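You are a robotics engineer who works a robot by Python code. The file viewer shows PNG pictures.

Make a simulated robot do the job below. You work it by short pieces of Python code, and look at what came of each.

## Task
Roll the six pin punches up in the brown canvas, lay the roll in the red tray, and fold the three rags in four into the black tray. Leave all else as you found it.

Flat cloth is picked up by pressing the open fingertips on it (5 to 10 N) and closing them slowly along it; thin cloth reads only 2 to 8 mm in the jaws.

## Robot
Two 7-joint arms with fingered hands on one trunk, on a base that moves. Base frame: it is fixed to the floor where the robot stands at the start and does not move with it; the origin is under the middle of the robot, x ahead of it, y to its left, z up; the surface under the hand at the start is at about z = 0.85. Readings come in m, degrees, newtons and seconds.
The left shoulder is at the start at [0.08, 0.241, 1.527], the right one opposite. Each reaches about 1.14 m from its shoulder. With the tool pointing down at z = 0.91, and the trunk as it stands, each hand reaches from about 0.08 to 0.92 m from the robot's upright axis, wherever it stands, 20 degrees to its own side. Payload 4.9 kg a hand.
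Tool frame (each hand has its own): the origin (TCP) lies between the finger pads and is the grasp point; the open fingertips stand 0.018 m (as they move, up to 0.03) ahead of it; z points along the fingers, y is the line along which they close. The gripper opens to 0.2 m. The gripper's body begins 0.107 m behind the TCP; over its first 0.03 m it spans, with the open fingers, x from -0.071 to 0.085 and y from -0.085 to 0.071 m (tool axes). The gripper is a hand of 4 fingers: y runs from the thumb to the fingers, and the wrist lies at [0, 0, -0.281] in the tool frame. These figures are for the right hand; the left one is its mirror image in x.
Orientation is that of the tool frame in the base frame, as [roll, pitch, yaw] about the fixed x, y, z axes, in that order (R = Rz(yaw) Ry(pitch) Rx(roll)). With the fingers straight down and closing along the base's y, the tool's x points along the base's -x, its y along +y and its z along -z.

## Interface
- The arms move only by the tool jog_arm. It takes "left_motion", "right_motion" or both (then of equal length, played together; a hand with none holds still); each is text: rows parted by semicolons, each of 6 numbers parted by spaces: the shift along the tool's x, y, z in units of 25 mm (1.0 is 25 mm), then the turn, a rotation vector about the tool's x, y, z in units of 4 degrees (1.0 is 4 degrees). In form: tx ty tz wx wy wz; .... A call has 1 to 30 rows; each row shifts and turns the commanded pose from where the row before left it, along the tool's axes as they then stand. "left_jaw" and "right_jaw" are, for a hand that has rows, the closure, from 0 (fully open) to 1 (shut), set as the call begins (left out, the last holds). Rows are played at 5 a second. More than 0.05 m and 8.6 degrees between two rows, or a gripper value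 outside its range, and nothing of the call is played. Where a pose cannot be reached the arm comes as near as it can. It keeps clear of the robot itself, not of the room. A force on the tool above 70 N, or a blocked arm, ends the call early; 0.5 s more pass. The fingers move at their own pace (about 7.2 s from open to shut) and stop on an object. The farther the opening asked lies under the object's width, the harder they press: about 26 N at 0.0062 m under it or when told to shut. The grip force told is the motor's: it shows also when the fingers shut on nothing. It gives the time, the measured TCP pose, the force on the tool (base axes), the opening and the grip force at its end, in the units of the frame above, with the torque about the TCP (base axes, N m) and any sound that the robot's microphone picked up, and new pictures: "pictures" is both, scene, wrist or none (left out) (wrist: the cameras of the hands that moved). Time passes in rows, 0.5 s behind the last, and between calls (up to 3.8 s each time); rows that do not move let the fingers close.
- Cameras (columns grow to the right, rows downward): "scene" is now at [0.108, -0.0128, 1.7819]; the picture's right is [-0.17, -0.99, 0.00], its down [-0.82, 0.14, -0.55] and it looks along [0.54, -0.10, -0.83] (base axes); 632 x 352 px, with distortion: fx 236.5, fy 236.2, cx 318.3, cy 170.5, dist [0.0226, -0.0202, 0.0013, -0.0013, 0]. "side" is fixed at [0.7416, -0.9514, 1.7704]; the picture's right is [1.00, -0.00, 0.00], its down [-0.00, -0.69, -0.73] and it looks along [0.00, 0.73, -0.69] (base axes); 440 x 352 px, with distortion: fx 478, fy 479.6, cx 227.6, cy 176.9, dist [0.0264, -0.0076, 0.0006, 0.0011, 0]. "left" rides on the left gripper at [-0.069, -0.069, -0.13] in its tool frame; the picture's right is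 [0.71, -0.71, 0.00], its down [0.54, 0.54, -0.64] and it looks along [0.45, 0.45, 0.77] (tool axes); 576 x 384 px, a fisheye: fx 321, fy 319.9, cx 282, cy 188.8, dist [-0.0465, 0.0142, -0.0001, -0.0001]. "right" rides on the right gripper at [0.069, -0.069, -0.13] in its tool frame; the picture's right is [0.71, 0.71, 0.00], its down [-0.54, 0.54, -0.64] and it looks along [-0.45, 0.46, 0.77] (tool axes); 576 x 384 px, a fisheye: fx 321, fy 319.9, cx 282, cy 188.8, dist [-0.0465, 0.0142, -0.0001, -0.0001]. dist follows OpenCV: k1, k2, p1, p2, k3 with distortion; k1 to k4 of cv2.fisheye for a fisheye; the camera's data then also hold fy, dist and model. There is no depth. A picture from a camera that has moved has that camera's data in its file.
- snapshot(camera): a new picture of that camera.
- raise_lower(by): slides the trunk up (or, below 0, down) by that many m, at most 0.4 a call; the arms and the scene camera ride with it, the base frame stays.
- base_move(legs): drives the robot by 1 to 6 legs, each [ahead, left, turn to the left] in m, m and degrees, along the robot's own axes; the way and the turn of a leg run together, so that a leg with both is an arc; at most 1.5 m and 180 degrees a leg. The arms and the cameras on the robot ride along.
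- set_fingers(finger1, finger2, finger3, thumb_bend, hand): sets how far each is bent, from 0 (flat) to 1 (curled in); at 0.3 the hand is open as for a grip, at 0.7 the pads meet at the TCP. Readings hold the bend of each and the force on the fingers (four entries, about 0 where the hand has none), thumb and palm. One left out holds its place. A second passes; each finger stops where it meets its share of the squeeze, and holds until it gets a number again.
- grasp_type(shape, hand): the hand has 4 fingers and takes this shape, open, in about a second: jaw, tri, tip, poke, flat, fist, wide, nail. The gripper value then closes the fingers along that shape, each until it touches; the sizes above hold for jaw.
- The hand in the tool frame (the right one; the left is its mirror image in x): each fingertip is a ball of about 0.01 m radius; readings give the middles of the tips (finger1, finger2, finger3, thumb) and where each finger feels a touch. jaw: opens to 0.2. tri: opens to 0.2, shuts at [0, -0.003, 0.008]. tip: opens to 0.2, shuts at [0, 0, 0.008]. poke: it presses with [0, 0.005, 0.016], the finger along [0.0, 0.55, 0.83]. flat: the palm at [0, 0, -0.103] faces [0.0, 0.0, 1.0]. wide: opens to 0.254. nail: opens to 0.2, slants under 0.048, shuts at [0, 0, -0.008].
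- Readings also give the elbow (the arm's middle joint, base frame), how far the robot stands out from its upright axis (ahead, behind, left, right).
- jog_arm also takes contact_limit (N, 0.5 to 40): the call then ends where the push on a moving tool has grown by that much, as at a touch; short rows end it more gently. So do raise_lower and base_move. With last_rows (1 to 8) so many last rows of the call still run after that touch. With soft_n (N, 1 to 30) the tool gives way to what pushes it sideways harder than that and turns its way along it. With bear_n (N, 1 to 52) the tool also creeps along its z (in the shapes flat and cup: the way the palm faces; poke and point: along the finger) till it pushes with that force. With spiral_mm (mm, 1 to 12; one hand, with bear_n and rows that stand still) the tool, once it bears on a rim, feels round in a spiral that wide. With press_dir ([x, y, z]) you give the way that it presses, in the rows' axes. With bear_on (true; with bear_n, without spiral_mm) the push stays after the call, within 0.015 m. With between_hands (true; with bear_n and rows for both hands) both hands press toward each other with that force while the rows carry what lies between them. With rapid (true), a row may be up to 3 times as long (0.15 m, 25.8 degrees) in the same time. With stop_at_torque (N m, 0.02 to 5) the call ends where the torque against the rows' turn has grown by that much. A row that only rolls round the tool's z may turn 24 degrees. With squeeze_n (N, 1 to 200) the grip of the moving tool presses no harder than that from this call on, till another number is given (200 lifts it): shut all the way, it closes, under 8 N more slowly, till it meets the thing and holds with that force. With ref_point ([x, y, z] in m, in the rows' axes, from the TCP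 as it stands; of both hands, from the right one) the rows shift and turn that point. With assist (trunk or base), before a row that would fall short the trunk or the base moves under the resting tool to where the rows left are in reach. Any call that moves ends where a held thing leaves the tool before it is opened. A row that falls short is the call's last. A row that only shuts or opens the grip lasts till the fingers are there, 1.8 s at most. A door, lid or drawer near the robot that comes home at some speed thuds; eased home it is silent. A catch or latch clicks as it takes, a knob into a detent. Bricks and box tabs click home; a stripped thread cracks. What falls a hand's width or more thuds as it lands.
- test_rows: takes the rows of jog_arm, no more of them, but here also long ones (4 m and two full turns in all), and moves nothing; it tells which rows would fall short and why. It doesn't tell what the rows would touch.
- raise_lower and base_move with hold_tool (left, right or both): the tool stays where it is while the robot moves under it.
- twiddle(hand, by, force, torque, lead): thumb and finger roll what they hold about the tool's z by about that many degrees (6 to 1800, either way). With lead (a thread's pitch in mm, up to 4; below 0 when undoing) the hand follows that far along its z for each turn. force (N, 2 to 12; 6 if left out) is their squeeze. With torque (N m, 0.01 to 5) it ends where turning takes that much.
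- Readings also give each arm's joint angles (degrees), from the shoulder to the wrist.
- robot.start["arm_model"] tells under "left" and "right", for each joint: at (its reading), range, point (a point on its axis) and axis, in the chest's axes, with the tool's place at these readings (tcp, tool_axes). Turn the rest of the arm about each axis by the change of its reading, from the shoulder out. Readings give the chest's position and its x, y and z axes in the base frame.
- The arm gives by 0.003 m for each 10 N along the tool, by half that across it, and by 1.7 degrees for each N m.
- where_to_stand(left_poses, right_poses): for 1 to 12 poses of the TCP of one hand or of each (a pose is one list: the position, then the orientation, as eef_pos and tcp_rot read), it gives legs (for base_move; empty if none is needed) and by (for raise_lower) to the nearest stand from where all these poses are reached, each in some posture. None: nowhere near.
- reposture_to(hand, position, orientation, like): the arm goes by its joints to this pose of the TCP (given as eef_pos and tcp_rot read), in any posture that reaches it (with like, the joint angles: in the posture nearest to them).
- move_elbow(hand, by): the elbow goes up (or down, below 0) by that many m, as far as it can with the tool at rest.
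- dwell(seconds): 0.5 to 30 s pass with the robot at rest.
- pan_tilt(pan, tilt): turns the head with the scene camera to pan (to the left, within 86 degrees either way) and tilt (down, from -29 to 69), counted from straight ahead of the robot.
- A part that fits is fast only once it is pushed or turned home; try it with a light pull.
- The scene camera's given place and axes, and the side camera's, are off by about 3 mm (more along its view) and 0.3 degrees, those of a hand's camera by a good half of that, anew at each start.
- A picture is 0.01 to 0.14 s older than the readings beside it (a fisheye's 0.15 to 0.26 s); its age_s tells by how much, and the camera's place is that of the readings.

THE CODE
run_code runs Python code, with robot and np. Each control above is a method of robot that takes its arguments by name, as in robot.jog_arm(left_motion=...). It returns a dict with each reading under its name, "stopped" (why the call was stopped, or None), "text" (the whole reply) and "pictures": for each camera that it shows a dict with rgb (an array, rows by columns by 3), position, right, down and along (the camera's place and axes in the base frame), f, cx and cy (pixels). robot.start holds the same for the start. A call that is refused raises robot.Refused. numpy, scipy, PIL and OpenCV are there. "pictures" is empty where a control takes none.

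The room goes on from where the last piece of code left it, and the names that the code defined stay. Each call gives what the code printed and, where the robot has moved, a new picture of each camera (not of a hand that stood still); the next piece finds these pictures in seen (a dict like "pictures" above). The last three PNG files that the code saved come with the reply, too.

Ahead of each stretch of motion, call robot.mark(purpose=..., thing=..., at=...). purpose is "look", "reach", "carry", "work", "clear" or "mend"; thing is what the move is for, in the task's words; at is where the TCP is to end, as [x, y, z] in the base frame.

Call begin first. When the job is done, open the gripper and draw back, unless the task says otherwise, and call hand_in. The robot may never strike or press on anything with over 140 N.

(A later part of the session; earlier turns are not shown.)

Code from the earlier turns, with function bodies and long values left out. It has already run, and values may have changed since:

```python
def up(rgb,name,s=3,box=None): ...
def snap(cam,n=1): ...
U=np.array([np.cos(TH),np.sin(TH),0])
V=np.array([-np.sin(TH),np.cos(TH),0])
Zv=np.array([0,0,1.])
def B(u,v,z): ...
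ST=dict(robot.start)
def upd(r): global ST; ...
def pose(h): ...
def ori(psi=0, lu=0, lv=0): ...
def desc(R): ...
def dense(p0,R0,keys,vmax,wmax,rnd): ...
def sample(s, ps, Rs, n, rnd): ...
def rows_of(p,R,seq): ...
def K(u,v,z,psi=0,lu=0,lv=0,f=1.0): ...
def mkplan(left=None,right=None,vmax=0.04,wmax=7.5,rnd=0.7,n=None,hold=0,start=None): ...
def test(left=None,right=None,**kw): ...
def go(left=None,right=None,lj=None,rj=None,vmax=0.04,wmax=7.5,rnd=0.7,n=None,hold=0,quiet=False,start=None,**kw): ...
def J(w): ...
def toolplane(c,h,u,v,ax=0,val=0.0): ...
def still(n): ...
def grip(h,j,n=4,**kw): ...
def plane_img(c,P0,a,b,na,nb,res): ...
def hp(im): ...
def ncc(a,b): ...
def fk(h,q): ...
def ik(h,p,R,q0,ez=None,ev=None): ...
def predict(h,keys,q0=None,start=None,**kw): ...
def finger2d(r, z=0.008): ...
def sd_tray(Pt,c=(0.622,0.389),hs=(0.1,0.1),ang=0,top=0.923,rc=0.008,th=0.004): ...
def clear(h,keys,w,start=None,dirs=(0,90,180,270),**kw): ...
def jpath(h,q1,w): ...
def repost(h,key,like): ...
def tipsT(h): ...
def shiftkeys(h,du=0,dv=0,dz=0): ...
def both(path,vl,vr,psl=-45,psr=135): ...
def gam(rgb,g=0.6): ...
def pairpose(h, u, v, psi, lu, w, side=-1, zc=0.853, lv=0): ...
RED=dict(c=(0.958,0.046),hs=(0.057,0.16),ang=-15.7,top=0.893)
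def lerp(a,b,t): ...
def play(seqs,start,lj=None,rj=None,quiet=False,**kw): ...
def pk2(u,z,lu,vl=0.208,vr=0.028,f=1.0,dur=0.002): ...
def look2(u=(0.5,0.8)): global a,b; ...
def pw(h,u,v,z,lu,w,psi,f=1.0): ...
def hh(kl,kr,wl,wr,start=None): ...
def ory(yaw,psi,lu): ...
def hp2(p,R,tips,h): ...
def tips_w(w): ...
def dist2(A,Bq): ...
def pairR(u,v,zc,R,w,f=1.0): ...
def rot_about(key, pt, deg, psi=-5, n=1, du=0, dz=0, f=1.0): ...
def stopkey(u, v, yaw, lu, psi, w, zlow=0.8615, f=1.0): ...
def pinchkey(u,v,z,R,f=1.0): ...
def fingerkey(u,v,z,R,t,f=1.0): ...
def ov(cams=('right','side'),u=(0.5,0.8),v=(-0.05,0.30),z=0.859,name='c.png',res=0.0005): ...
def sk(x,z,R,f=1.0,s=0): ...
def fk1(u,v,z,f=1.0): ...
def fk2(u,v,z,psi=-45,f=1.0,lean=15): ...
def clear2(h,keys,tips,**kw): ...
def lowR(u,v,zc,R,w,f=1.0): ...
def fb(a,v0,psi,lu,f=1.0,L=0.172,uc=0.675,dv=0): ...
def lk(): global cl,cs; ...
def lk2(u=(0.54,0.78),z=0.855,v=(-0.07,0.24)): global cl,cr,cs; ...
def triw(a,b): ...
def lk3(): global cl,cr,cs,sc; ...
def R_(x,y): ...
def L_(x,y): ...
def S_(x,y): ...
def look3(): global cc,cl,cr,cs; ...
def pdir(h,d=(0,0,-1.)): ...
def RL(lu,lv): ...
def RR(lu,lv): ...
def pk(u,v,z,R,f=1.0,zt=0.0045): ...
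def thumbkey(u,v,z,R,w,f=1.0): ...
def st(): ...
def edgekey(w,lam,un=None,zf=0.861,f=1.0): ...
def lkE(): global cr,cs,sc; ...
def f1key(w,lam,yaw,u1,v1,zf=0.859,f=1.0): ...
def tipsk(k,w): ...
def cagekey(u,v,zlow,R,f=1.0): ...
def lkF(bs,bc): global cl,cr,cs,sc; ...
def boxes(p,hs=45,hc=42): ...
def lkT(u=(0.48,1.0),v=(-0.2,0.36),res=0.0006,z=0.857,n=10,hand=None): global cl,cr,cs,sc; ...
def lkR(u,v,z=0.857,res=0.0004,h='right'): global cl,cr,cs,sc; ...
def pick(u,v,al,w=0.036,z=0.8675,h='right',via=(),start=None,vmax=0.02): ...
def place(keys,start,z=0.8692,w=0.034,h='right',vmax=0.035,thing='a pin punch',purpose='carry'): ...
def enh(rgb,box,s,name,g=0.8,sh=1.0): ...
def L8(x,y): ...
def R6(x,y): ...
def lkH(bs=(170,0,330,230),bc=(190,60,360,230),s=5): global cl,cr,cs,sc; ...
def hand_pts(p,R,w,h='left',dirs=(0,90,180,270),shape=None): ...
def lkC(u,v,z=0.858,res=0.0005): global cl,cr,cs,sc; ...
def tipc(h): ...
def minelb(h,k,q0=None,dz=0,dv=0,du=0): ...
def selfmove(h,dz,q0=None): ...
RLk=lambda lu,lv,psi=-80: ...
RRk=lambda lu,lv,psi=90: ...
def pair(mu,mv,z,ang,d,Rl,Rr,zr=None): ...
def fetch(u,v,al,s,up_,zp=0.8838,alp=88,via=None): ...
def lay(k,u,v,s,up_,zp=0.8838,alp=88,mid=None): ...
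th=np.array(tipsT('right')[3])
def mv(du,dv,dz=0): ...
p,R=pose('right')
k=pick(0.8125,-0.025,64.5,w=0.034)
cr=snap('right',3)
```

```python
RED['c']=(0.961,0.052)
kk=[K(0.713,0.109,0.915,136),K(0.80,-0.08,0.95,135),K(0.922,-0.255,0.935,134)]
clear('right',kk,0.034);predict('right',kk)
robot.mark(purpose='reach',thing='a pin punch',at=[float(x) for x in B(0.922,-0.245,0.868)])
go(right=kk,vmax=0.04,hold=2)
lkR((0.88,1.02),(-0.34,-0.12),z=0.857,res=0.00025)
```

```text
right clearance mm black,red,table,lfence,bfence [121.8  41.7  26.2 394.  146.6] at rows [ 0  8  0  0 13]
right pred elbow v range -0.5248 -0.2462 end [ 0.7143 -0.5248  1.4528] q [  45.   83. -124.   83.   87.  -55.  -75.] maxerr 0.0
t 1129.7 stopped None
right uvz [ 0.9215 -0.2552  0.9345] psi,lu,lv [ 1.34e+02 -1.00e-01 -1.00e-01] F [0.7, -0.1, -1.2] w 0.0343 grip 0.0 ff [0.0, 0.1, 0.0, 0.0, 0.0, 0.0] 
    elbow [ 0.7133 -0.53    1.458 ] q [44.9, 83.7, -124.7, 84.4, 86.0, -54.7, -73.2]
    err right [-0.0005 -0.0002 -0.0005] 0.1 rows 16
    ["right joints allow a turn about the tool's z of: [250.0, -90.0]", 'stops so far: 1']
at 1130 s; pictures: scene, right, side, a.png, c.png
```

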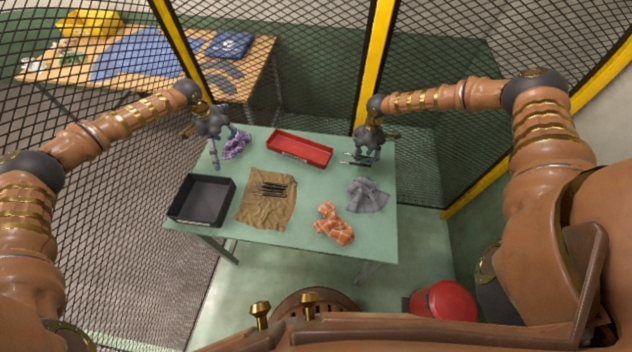

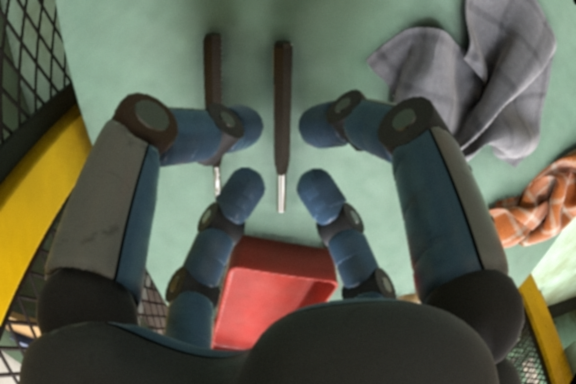

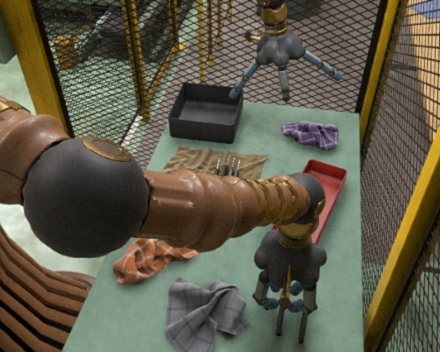

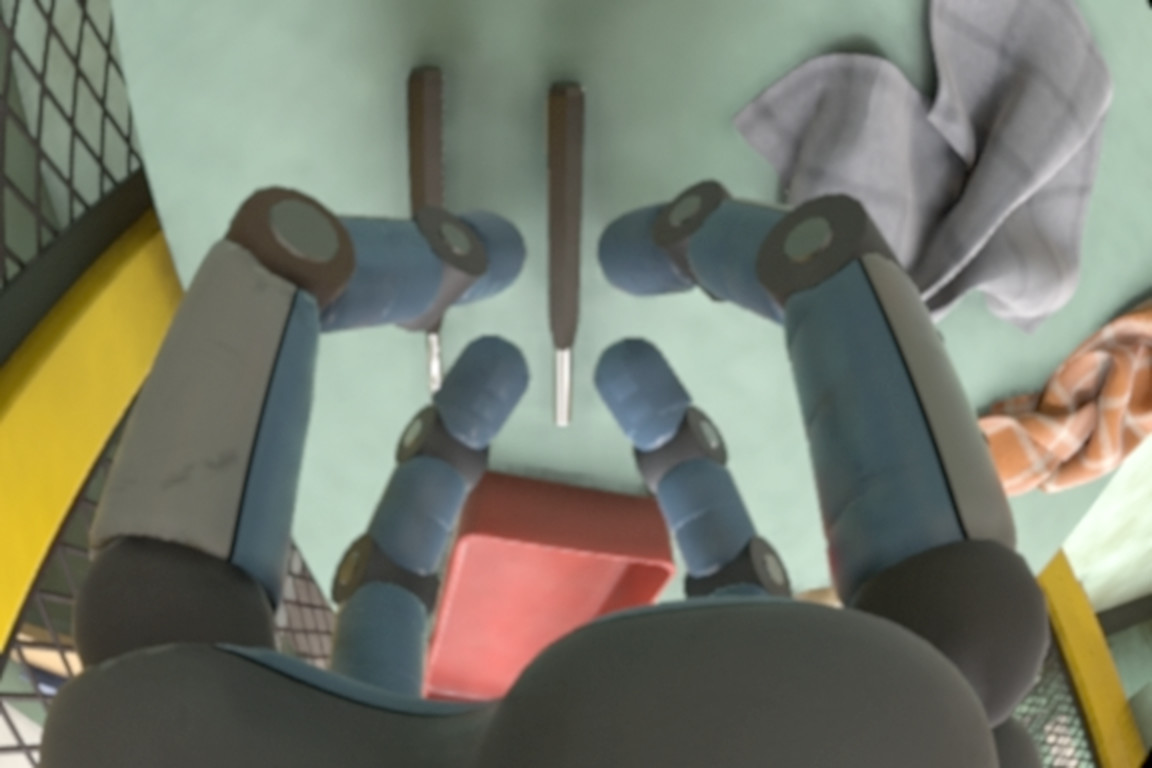

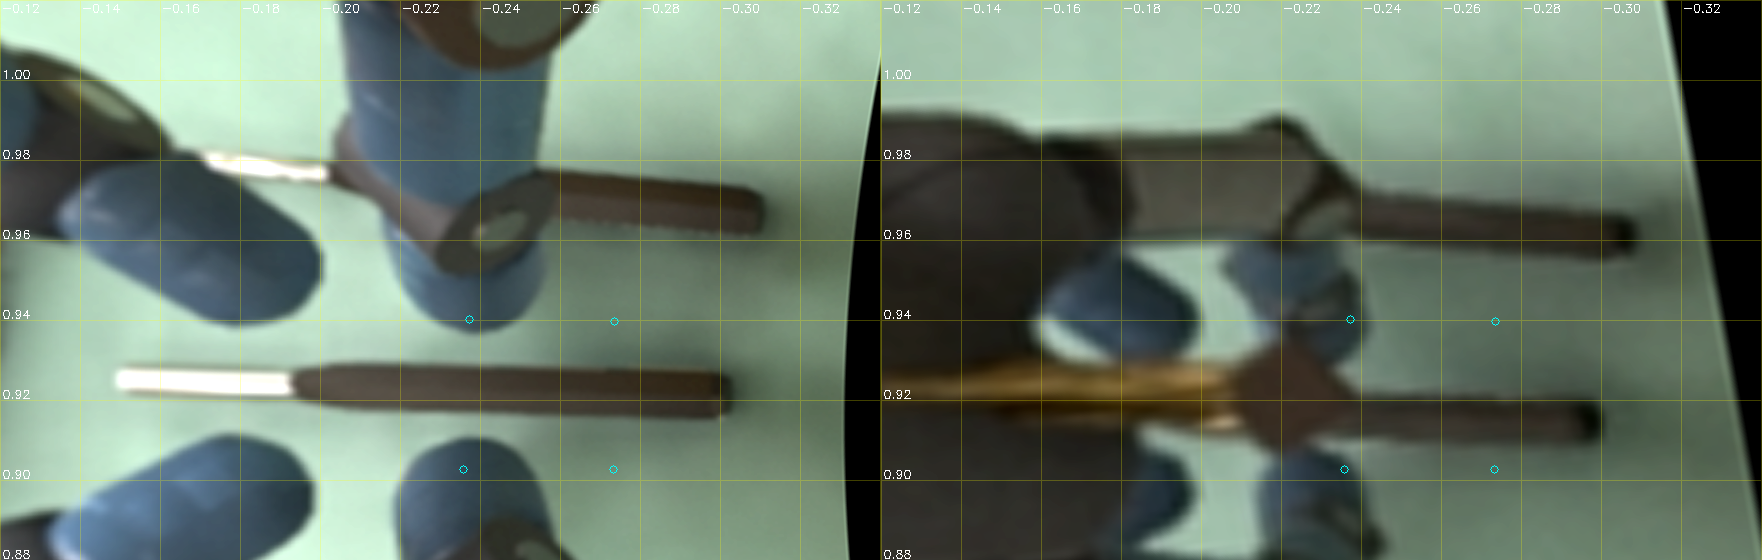

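```python
k=pick(0.921,-0.246,88.6,w=0.034)
grip('right',1.0,5)
assert 0.015<ST['right_gripper_width']<0.03
lay(k,0.921,-0.246,0.055,0.6895,zp=0.8838,alp=92,mid=[K(0.80,-0.12,0.945,135),K(0.70,0.06,0.935,137)])
lkR((0.64,0.80),(0.02,0.28),z=0.858,res=0.0003)
```

```text
t 1131.7 stopped None
right uvz [ 0.9213 -0.2463  0.8693] psi,lu,lv [1.335e+02 1.000e-01 1.000e-01] F [0.3, 0.4, 3.2] w 0.0343 grip 0.1 ff [0.2, 0.0, 0.2, 0.0, 3.8, 0.0] 
    elbow [ 0.7125 -0.5037  1.41  ] q [41.7, 77.8, -126.4, 76.7, 84.5, -52.1, -74.5]
    err right [ 0.0003 -0.0003  0.0018] 0.14 rows 8
    ["right joints allow a turn about the tool's z of: [250.0, -90.0]", 'stops so far: 1']
  tips [[0.9017, -0.2654, 0.862], [0.9028, -0.2268, 0.8613], [0.9402, -0.2287, 0.8617], [0.9393, -0.2648, 0.861]]
t 1134.0 stopped None
right uvz [ 0.9218 -0.2462  0.8689] psi,lu,lv [1.336e+02 1.000e-01 1.000e-01] F [2.6, 2.6, 2.9] w 0.0221 grip 26.6 ff [29.8, 23.4, 26.0, 0.1, 22.0, 0.1] 
    elbow [ 0.7135 -0.5035  1.409 ] q [41.6, 77.8, -126.3, 76.5, 84.6, -52.1, -74.7]
   tips [[0.0136, 0.0046, 0.0056], [0.0031, 0.0136, 0.0052], [-0.0122, -0.0043, 0.0041], [-0.0006, -0.0143, 0.0044]]
t 1139.2 stopped None
right uvz [0.689  0.1162 0.8841] psi,lu,lv [ 1.368e+02  1.000e-01 -1.000e-01] F [1.8, 1.2, -0.5] w 0.0215 grip 26.7 ff [30.9, 29.6, 32.8, 0.0, 23.8, 0.0] 
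    elbow [ 0.7108 -0.2428  1.382 ] q [6.8, 73.2, -118.6, 81.4, 75.3, -60.0, -35.8]
    err right [-0.0005 -0.0008  0.0003] 0.28 rows 20
    ["right joints allow a turn about the tool's z of: [240.0, -130.0]", 'stops so far: 1']
t 1140.8 stopped None
right uvz [0.689  0.1163 0.8845] psi,lu,lv [ 1.368e+02  1.000e-01 -1.000e-01] F [1.6, 1.1, -1.0] w 0.0347 grip 0.1 ff [0.0, 0.0, 0.1, 0.0, 0.1, 0.0] 
    elbow [ 0.7108 -0.2428  1.382 ] q [6.8, 73.3, -118.5, 81.4, 75.3, -60.1, -35.8]
   tips [[0.0267, 0.0014, 0.007], [-0.0004, 0.0268, 0.0083], [-0.0263, -0.0006, 0.0084], [0.0001, -0.0268, 0.0072]]
at 1141 s; pictures: scene, right, side, a.png, c.png
```

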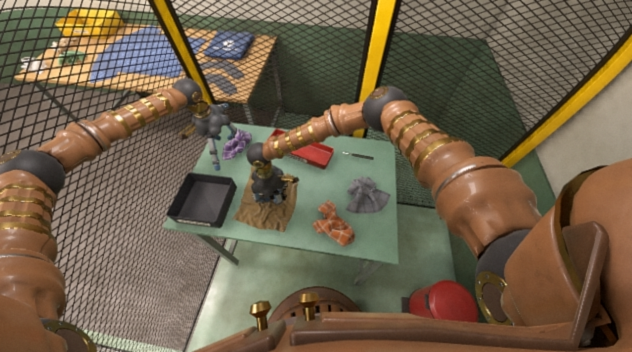

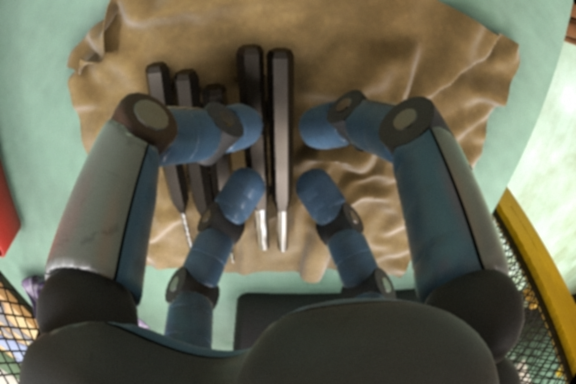

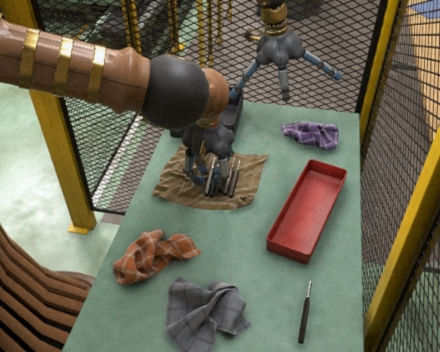

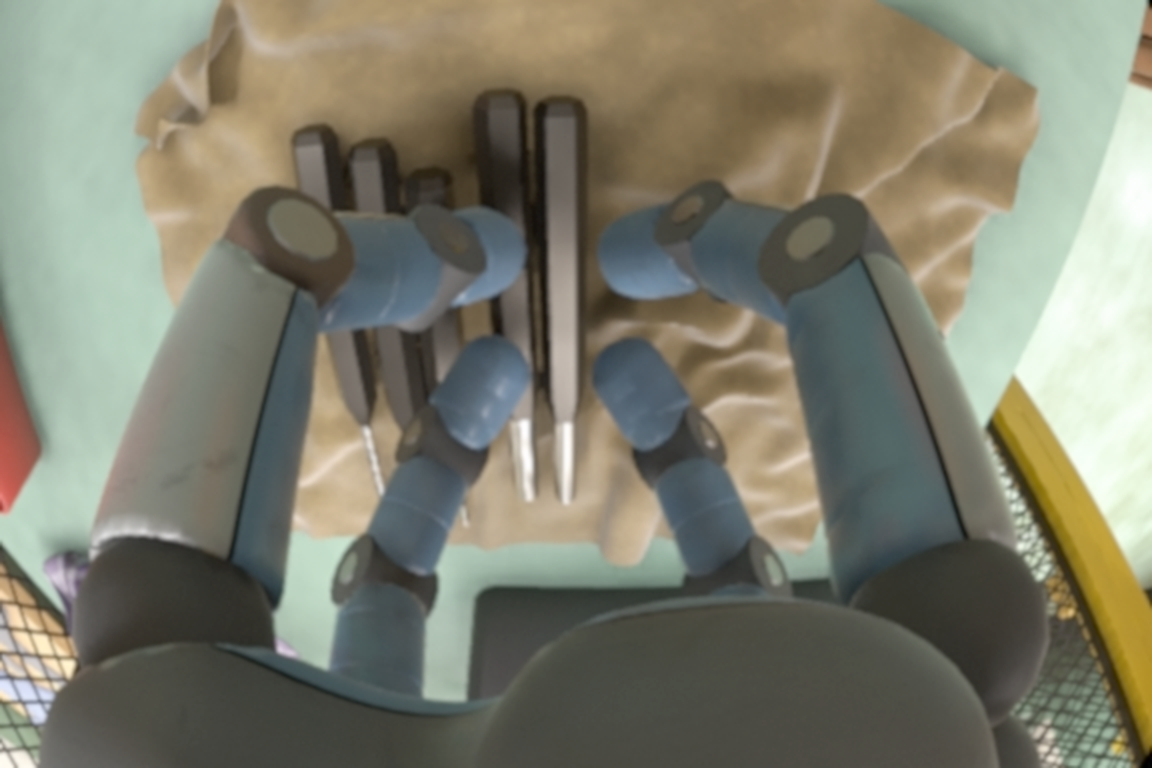

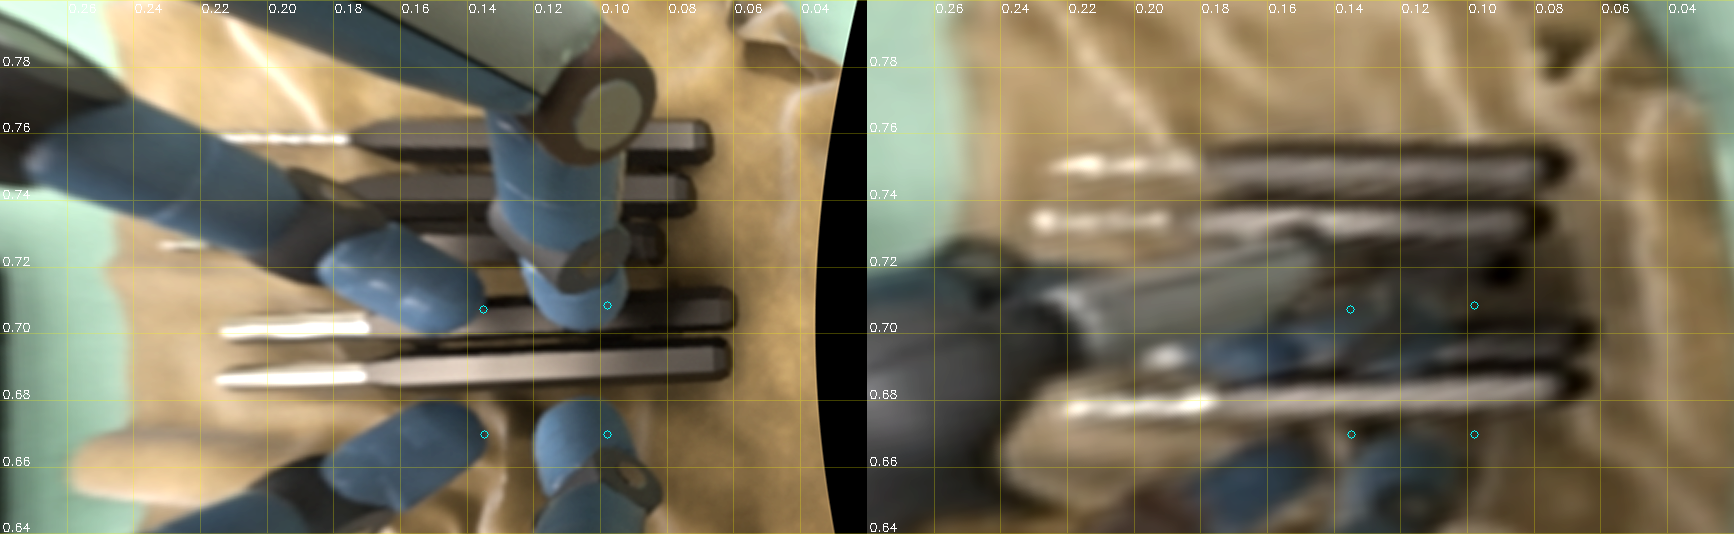

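```python
via=[K(0.689,0.113,0.915,136),K(0.80,-0.08,0.95,134),K(0.96,-0.245,0.93,130)]
clear('right',via+[K(0.9703,-0.254,0.87,130)],0.034)
k=pick(0.9703,-0.254,85,w=0.034,via=via,vmax=0.04)
grip('right',1.0,5)
assert 0.015<ST['right_gripper_width']<0.03
lay(k,0.9703,-0.254,0.055,0.676,zp=0.8838,alp=92.5,mid=[K(0.82,-0.13,0.945,134),K(0.69,0.06,0.935,137)])
lkR((0.64,0.80),(0.02,0.28),z=0.858,res=0.0003)
```

```text
right clearance mm black,red,table,lfence,bfence [117.8  36.7   0.5 390.4  95.2] at rows [ 0  8 15  0 15]
t 1144.6 stopped None
right uvz [ 0.9727 -0.2544  0.8693] psi,lu,lv [130.3   0.   -0. ] F [-0.4, 0.9, 3.4] w 0.035 grip 0.0 ff [1.2, 0.1, 1.4, 0.1, 1.1, 0.0] 
    elbow [ 0.7139 -0.4831  1.391 ] q [39.4, 74.7, -121.8, 65.1, 88.0, -54.9, -81.5]
    err right [ 0.0024 -0.0004  0.0018] 0.3 rows 18
    ["right joints allow a turn about the tool's z of: [250.0, -90.0]", 'stops so far: 1']
  tips [[0.9514, -0.2706, 0.8623], [0.9556, -0.2337, 0.861], [0.9931, -0.2378, 0.8609], [0.9893, -0.2743, 0.8618]]
t 1146.9 stopped None
right uvz [ 0.9726 -0.2541  0.8683] psi,lu,lv [130.3   0.   -0. ] F [1.9, 0.0, 1.4] w 0.0231 grip 25.7 ff [26.9, 22.3, 23.1, 0.0, 19.8, 0.1] 
    elbow [ 0.7137 -0.4822  1.391 ] q [39.3, 74.7, -121.8, 65.2, 88.0, -54.9, -81.3]
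   tips [[0.0145, 0.0046, 0.0035], [0.0035, 0.0139, 0.0039], [-0.0115, -0.0054, 0.0047], [0.0008, -0.0154, 0.0048]]
t 1151.8 stopped None
right uvz [0.676  0.117  0.8835] psi,lu,lv [1.374e+02 1.000e-01 0.000e+00] F [1.1, 2.7, -1.7] w 0.0231 grip 25.9 ff [31.6, 30.3, 30.3, 0.0, 23.8, 0.0] 
    elbow [ 0.7103 -0.2399  1.382 ] q [6.4, 73.4, -118.9, 82.9, 74.6, -60.2, -34.4]
    err right [-0.     -0.     -0.0003] 0.17 rows 22
    ["right joints allow a turn about the tool's z of: [240.0, -130.0]", 'stops so far: 1']
t 1153.4 stopped None
right uvz [0.6761 0.117  0.884 ] psi,lu,lv [ 1.374e+02  1.000e-01 -1.000e-01] F [1.1, 3.2, -0.2] w 0.0337 grip 0.1 ff [0.1, 0.1, 0.1, 0.1, 0.1, 0.1] 
    elbow [ 0.7113 -0.2397  1.382 ] q [6.4, 73.4, -118.9, 82.9, 74.6, -60.2, -34.4]
   tips [[0.026, -0.0006, 0.0074], [0.0008, 0.026, 0.0077], [-0.0269, -0.0016, 0.008], [0.0, -0.0267, 0.0081]]
at 1153 s; pictures: scene, right, side, a.png, c.png
```

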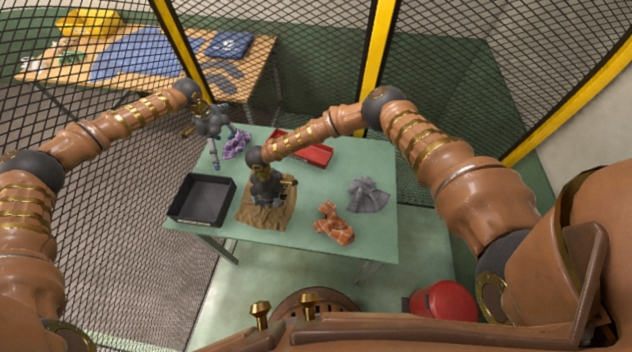

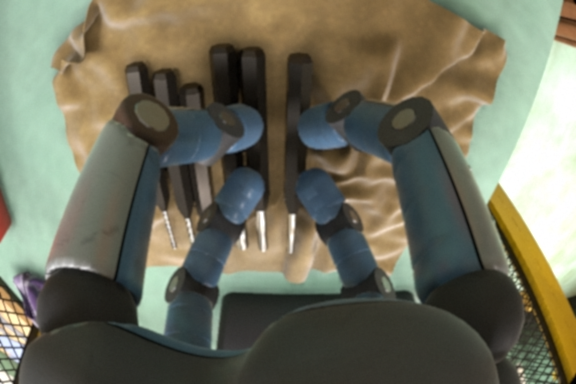

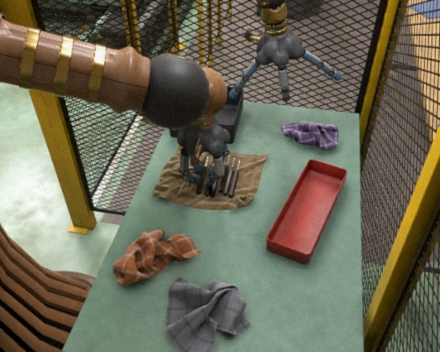

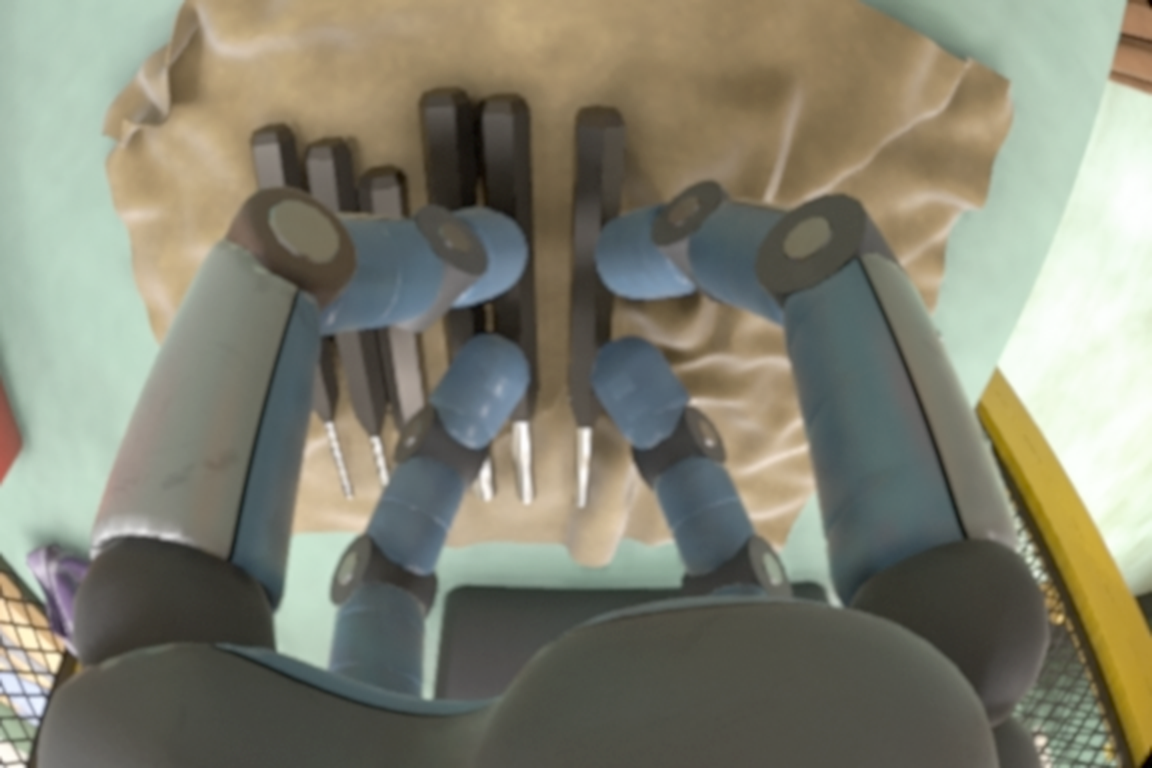

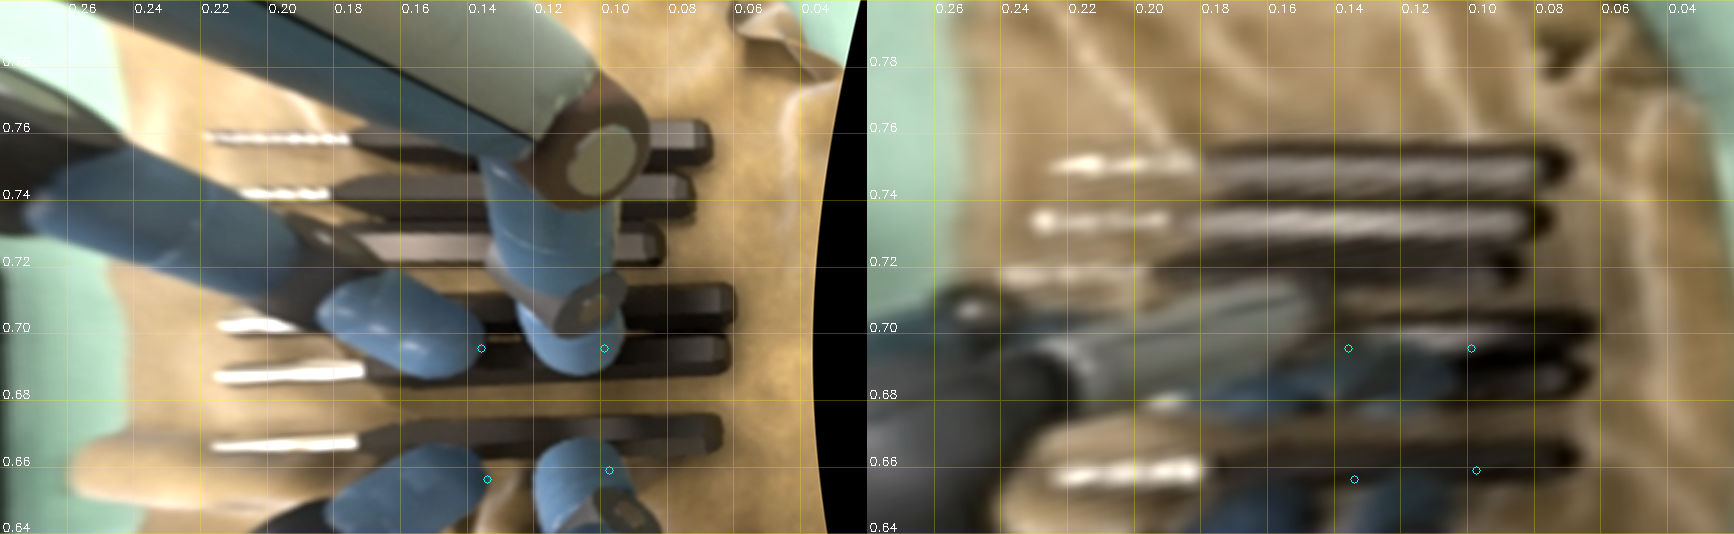

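```python
robot.mark(purpose='work',thing='the pin punches',at=[float(x) for x in B(0.733,0.231,0.873)])
kk=[K(0.678,0.12,0.902,137),K(0.73,0.235,0.905,135),K(0.733,0.254,0.885,135),K(0.733,0.254,0.8725,135,f=0.5)]
clear('right',kk,0.004);hh(None,kk,0.026,0.004)
```

```text
right clearance mm black,red,table,lfence,bfence [-12.  154.5   3.  251.1 337.1] at rows [5 6 6 6 6]
hand-hand mm [131. 111.  79.  49.  25.   7.   4.]
at 1153 s; pictures: none, as the robot has not moved
```

```python
Rl=ori(135,4,-24)
kk=[K(0.678,0.12,0.902,137),pinchkey(0.728,0.225,0.90,ori(135,3,-18)),pinchkey(0.7335,0.253,0.885,Rl),pinchkey(0.7335,0.253,0.8675,Rl,0.5)]
clear('right',kk,0.006);hh(None,kk,0.026,0.006);predict('right',kk)
```

```text
right clearance mm black,red,table,lfence,bfence [  9.3 143.2   1.6 281.5 321.9] at rows [6 6 6 6 6]
hand-hand mm [133. 121. 102.  79.  59.  56.  58.]
right pred elbow v range -0.2392 -0.2251 end [ 0.6799 -0.2251  1.3221] q [   4.   64. -107.   63.   82.  -41.  -56.] maxerr 0.0
at 1153 s; pictures: none, as the robot has not moved
```

```python
go(right=kk,rj=J(0.006),vmax=0.025,hold=1)
print(np.round(tipsT('right'),4))
lkR((0.66,0.80),(0.12,0.28),z=0.858,res=0.00025)
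```

```text
t 1156.0 stopped None
right uvz [0.733  0.2506 0.8738] psi,lu,lv [135.4   4.2 -23.7] F [1.3, 0.8, 0.3] w 0.0063 grip 0.1 ff [0.1, 0.1, 0.0, 0.1, 1.7, 0.0] 
    elbow [ 0.6801 -0.2301  1.321 ] q [4.5, 63.8, -106.7, 64.1, 80.1, -41.6, -55.1]
    err right [-0.001   0.0009 -0.001 ] 0.5 rows 11
    ["right joints allow a turn about the tool's z of: [240.0, -110.0]", 'stops so far: 1']
[[0.7233 0.2448 0.8639]
 [0.7232 0.2623 0.8701]
 [0.7408 0.2634 0.8685]
 [0.7418 0.2451 0.8625]]
at 1156 s; pictures: scene, right, side, a.png, c.png
```

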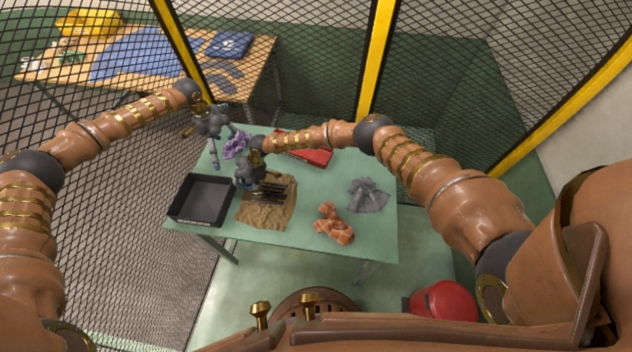

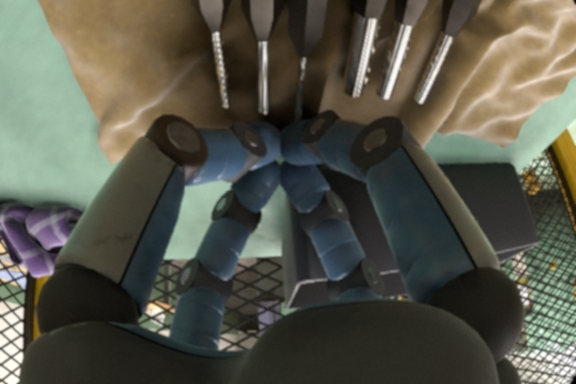

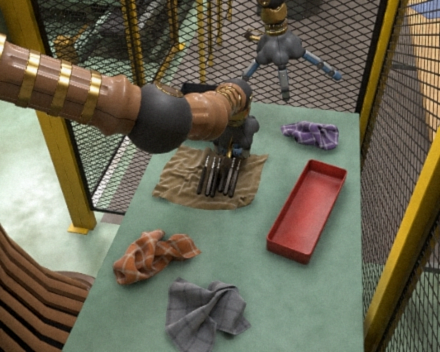

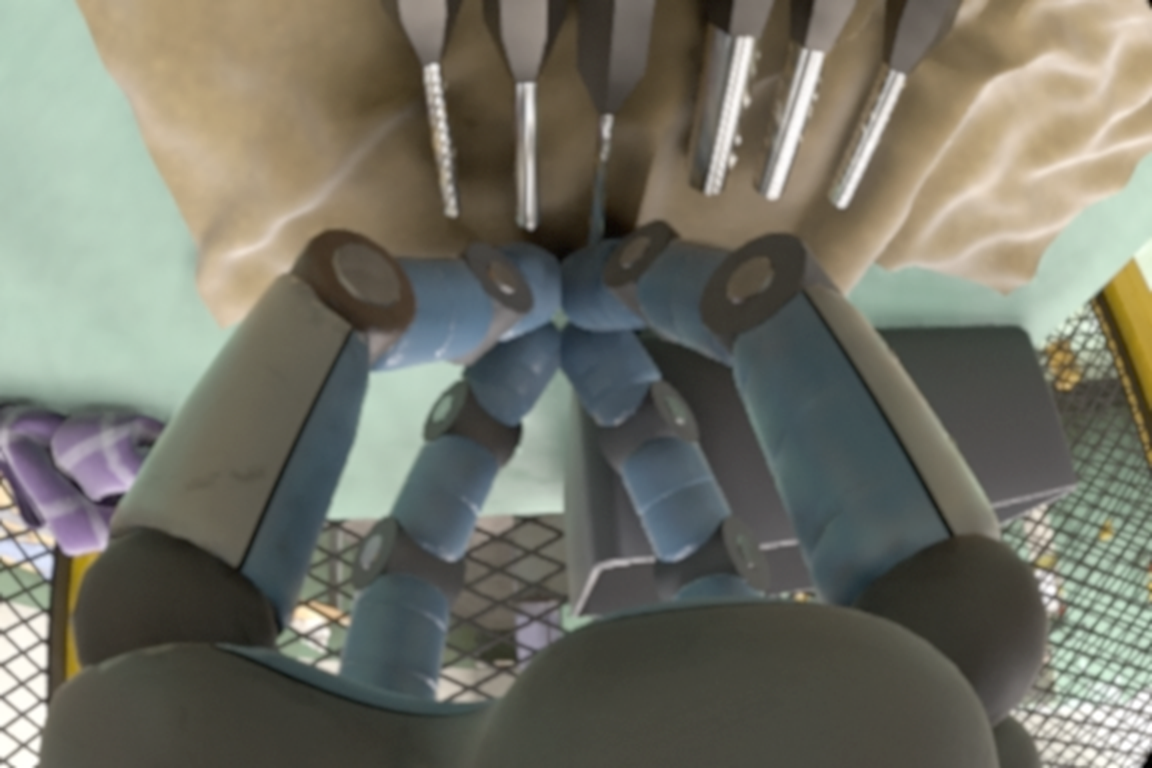

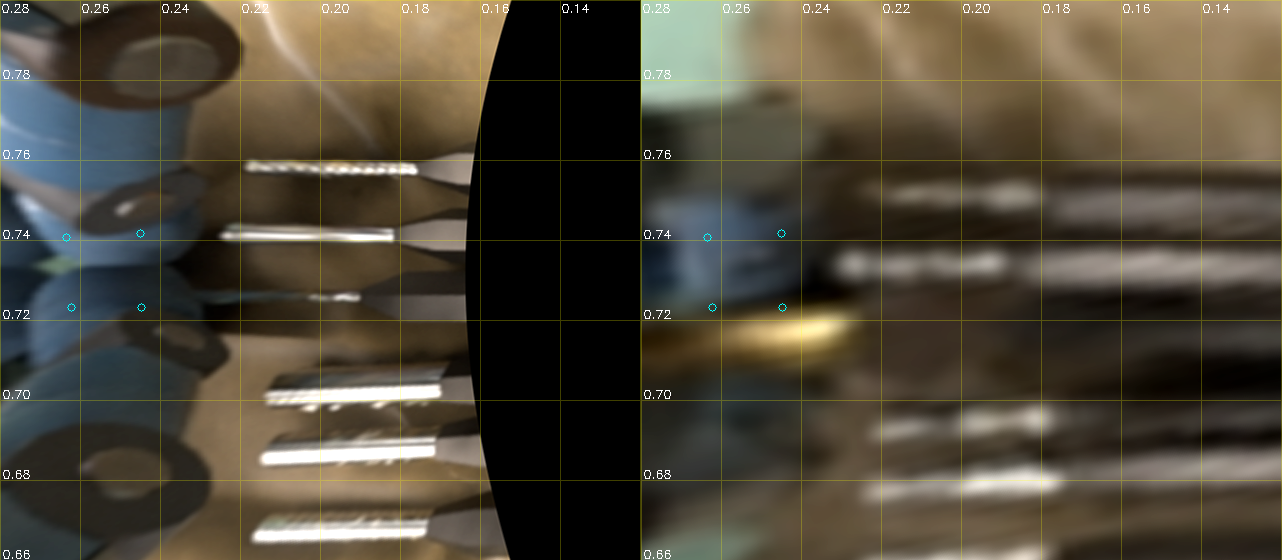

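```python
p,R=pose('right')
go(right=[(p+Zv*0.0022+U*0.0005,R,1.0),(p+Zv*0.0022-V*0.0225+U*0.0005,R,1.0)],vmax=0.005,hold=1)
lkR((0.66,0.80),(0.12,0.28),z=0.858,res=0.00025)
```

```text
t 1157.8 stopped None
right uvz [0.7344 0.2282 0.8764] psi,lu,lv [135.4   4.1 -23.7] F [3.2, 0.7, -2.1] w 0.0059 grip 0.0 ff [1.4, 0.0, 0.0, 0.1, 0.0, 0.0] 
    elbow [ 0.6893 -0.2527  1.325 ] q [8.0, 64.7, -108.7, 68.4, 78.8, -41.3, -53.2]
    err right [0.0009 0.0001 0.0004] 0.1 rows 8
    ["right joints allow a turn about the tool's z of: [240.0, -110.0]", 'stops so far: 1']
at 1158 s; pictures: scene, right, side, a.png, c.png
```

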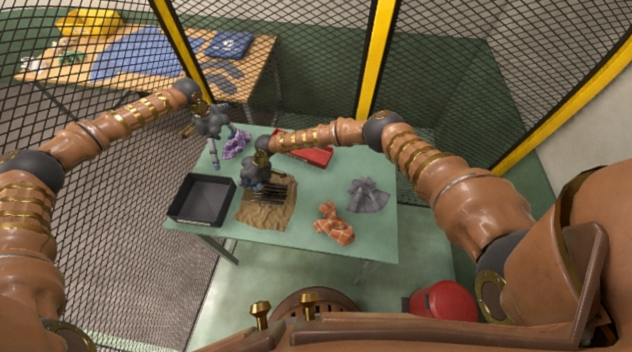

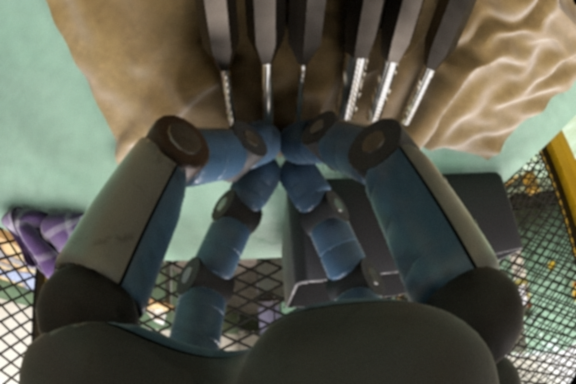

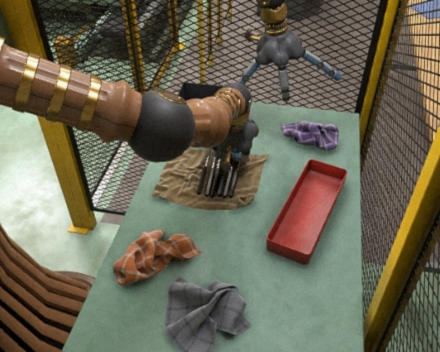

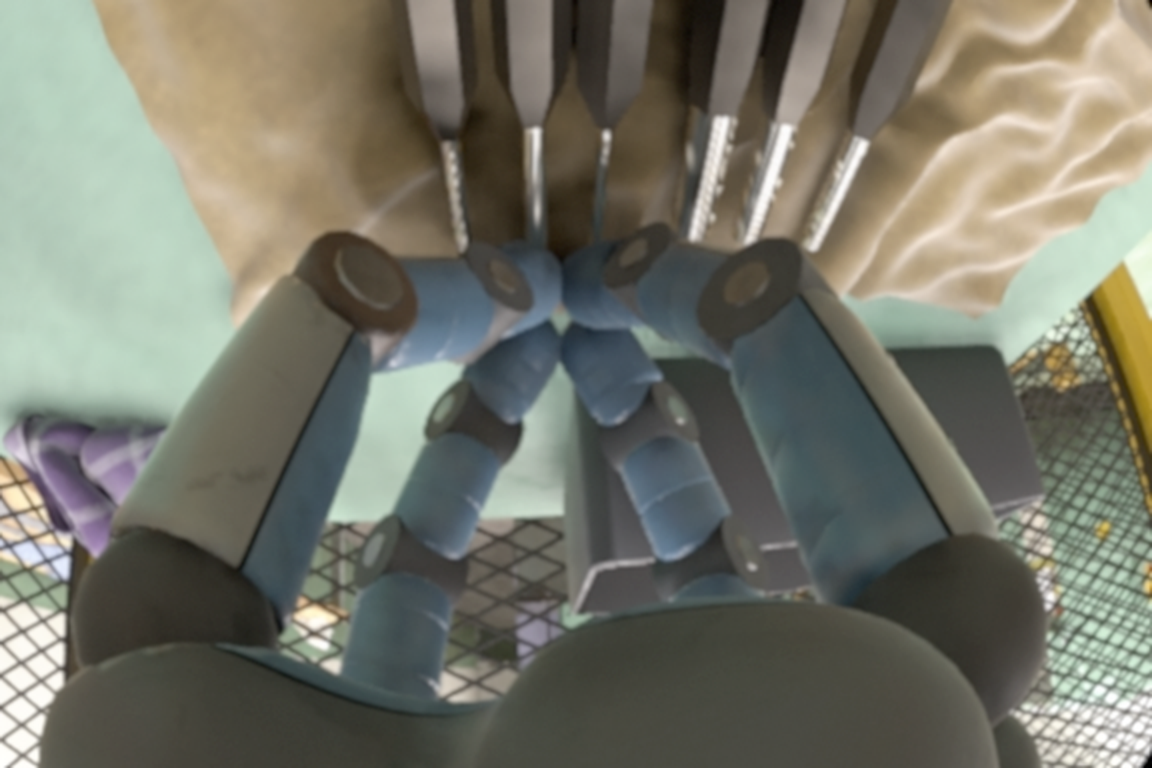

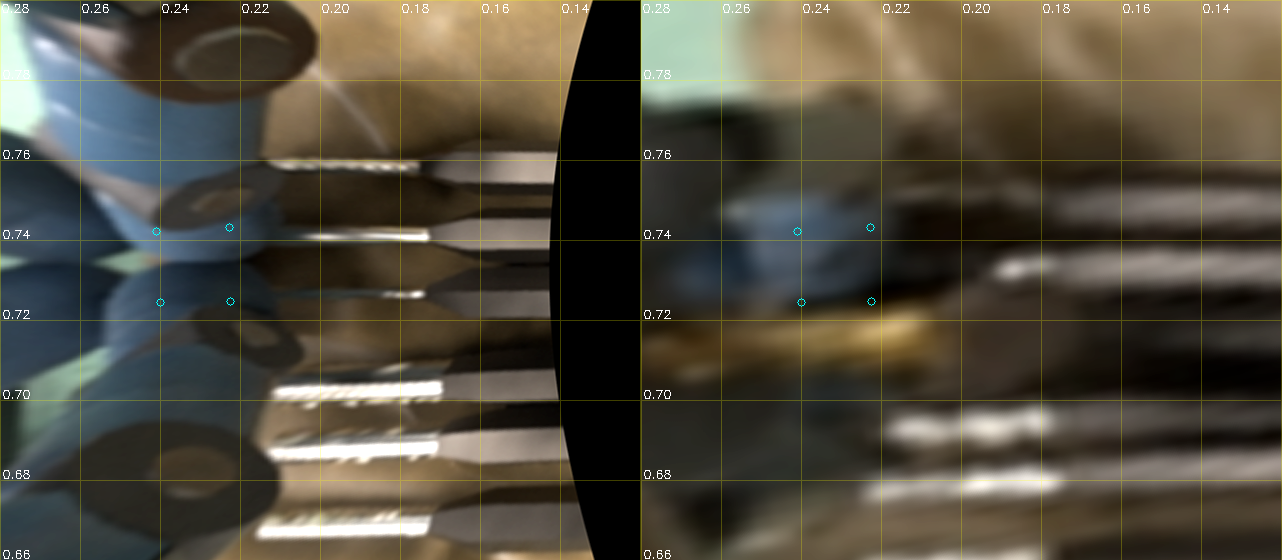

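```python
p,R=pose('right')
robot.mark(purpose='work',thing='the pin punches',at=[float(x) for x in B(0.711,0.116,0.874)])
kk=[(p+Zv*0.025+V*0.004,R,1.0),K(0.712,0.116,0.93,180)]
predict('right',kk)
go(right=kk,vmax=0.025,hold=0,quiet=True)
upd(robot.grasp_type(shape='tip',hand='right'))
kd=K(0.712,0.116,0.8745,180,f=0.5)
clear('right',[kd],0.118,dirs=(0,90,180,270))
go(right=[K(0.712,0.116,0.895,180),kd],rj=J(0.118),vmax=0.005,hold=1)
print(np.round(tipsT('right'),4))
lkR((0.62,0.84),(0.0,0.28),z=0.858,res=0.0003)
```

```text
right pred elbow v range -0.2515 -0.2434 end [ 0.7241 -0.2434  1.4176] q [   8.   78. -118.   83.   81.  -61.  -82.] maxerr 0.0
right clearance mm black,red,table,lfence,bfence [ 16.5 102.5   5.  292.5 317.2] at rows [4 3 4 4 4]
t 1164.9 stopped None
right uvz [0.7126 0.1165 0.8742] psi,lu,lv [ 1.798e+02 -1.000e-01  0.000e+00] F [-0.9, -0.2, 1.7] w 0.1178 grip 0.0 ff [0.1, 0.0, 0.0, 0.0, 0.1, 0.1] 
    elbow [ 0.7104 -0.2348  1.385 ] q [5.6, 74.1, -120.3, 77.4, 78.4, -57.7, -82.1]
    err right [ 0.0006  0.0005 -0.0003] 0.22 rows 18
    ["right joints allow a turn about the tool's z of: [280.0, -90.0]", 'stops so far: 1']
[[ 0.7121 -0.0283  0.8864]
 [ 0.6441  0.1167  0.8658]
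 [ 0.7123  0.263   0.8868]
 [ 0.7818  0.1162  0.8663]]
at 1165 s; pictures: scene, right, side, a.png, c.png
```

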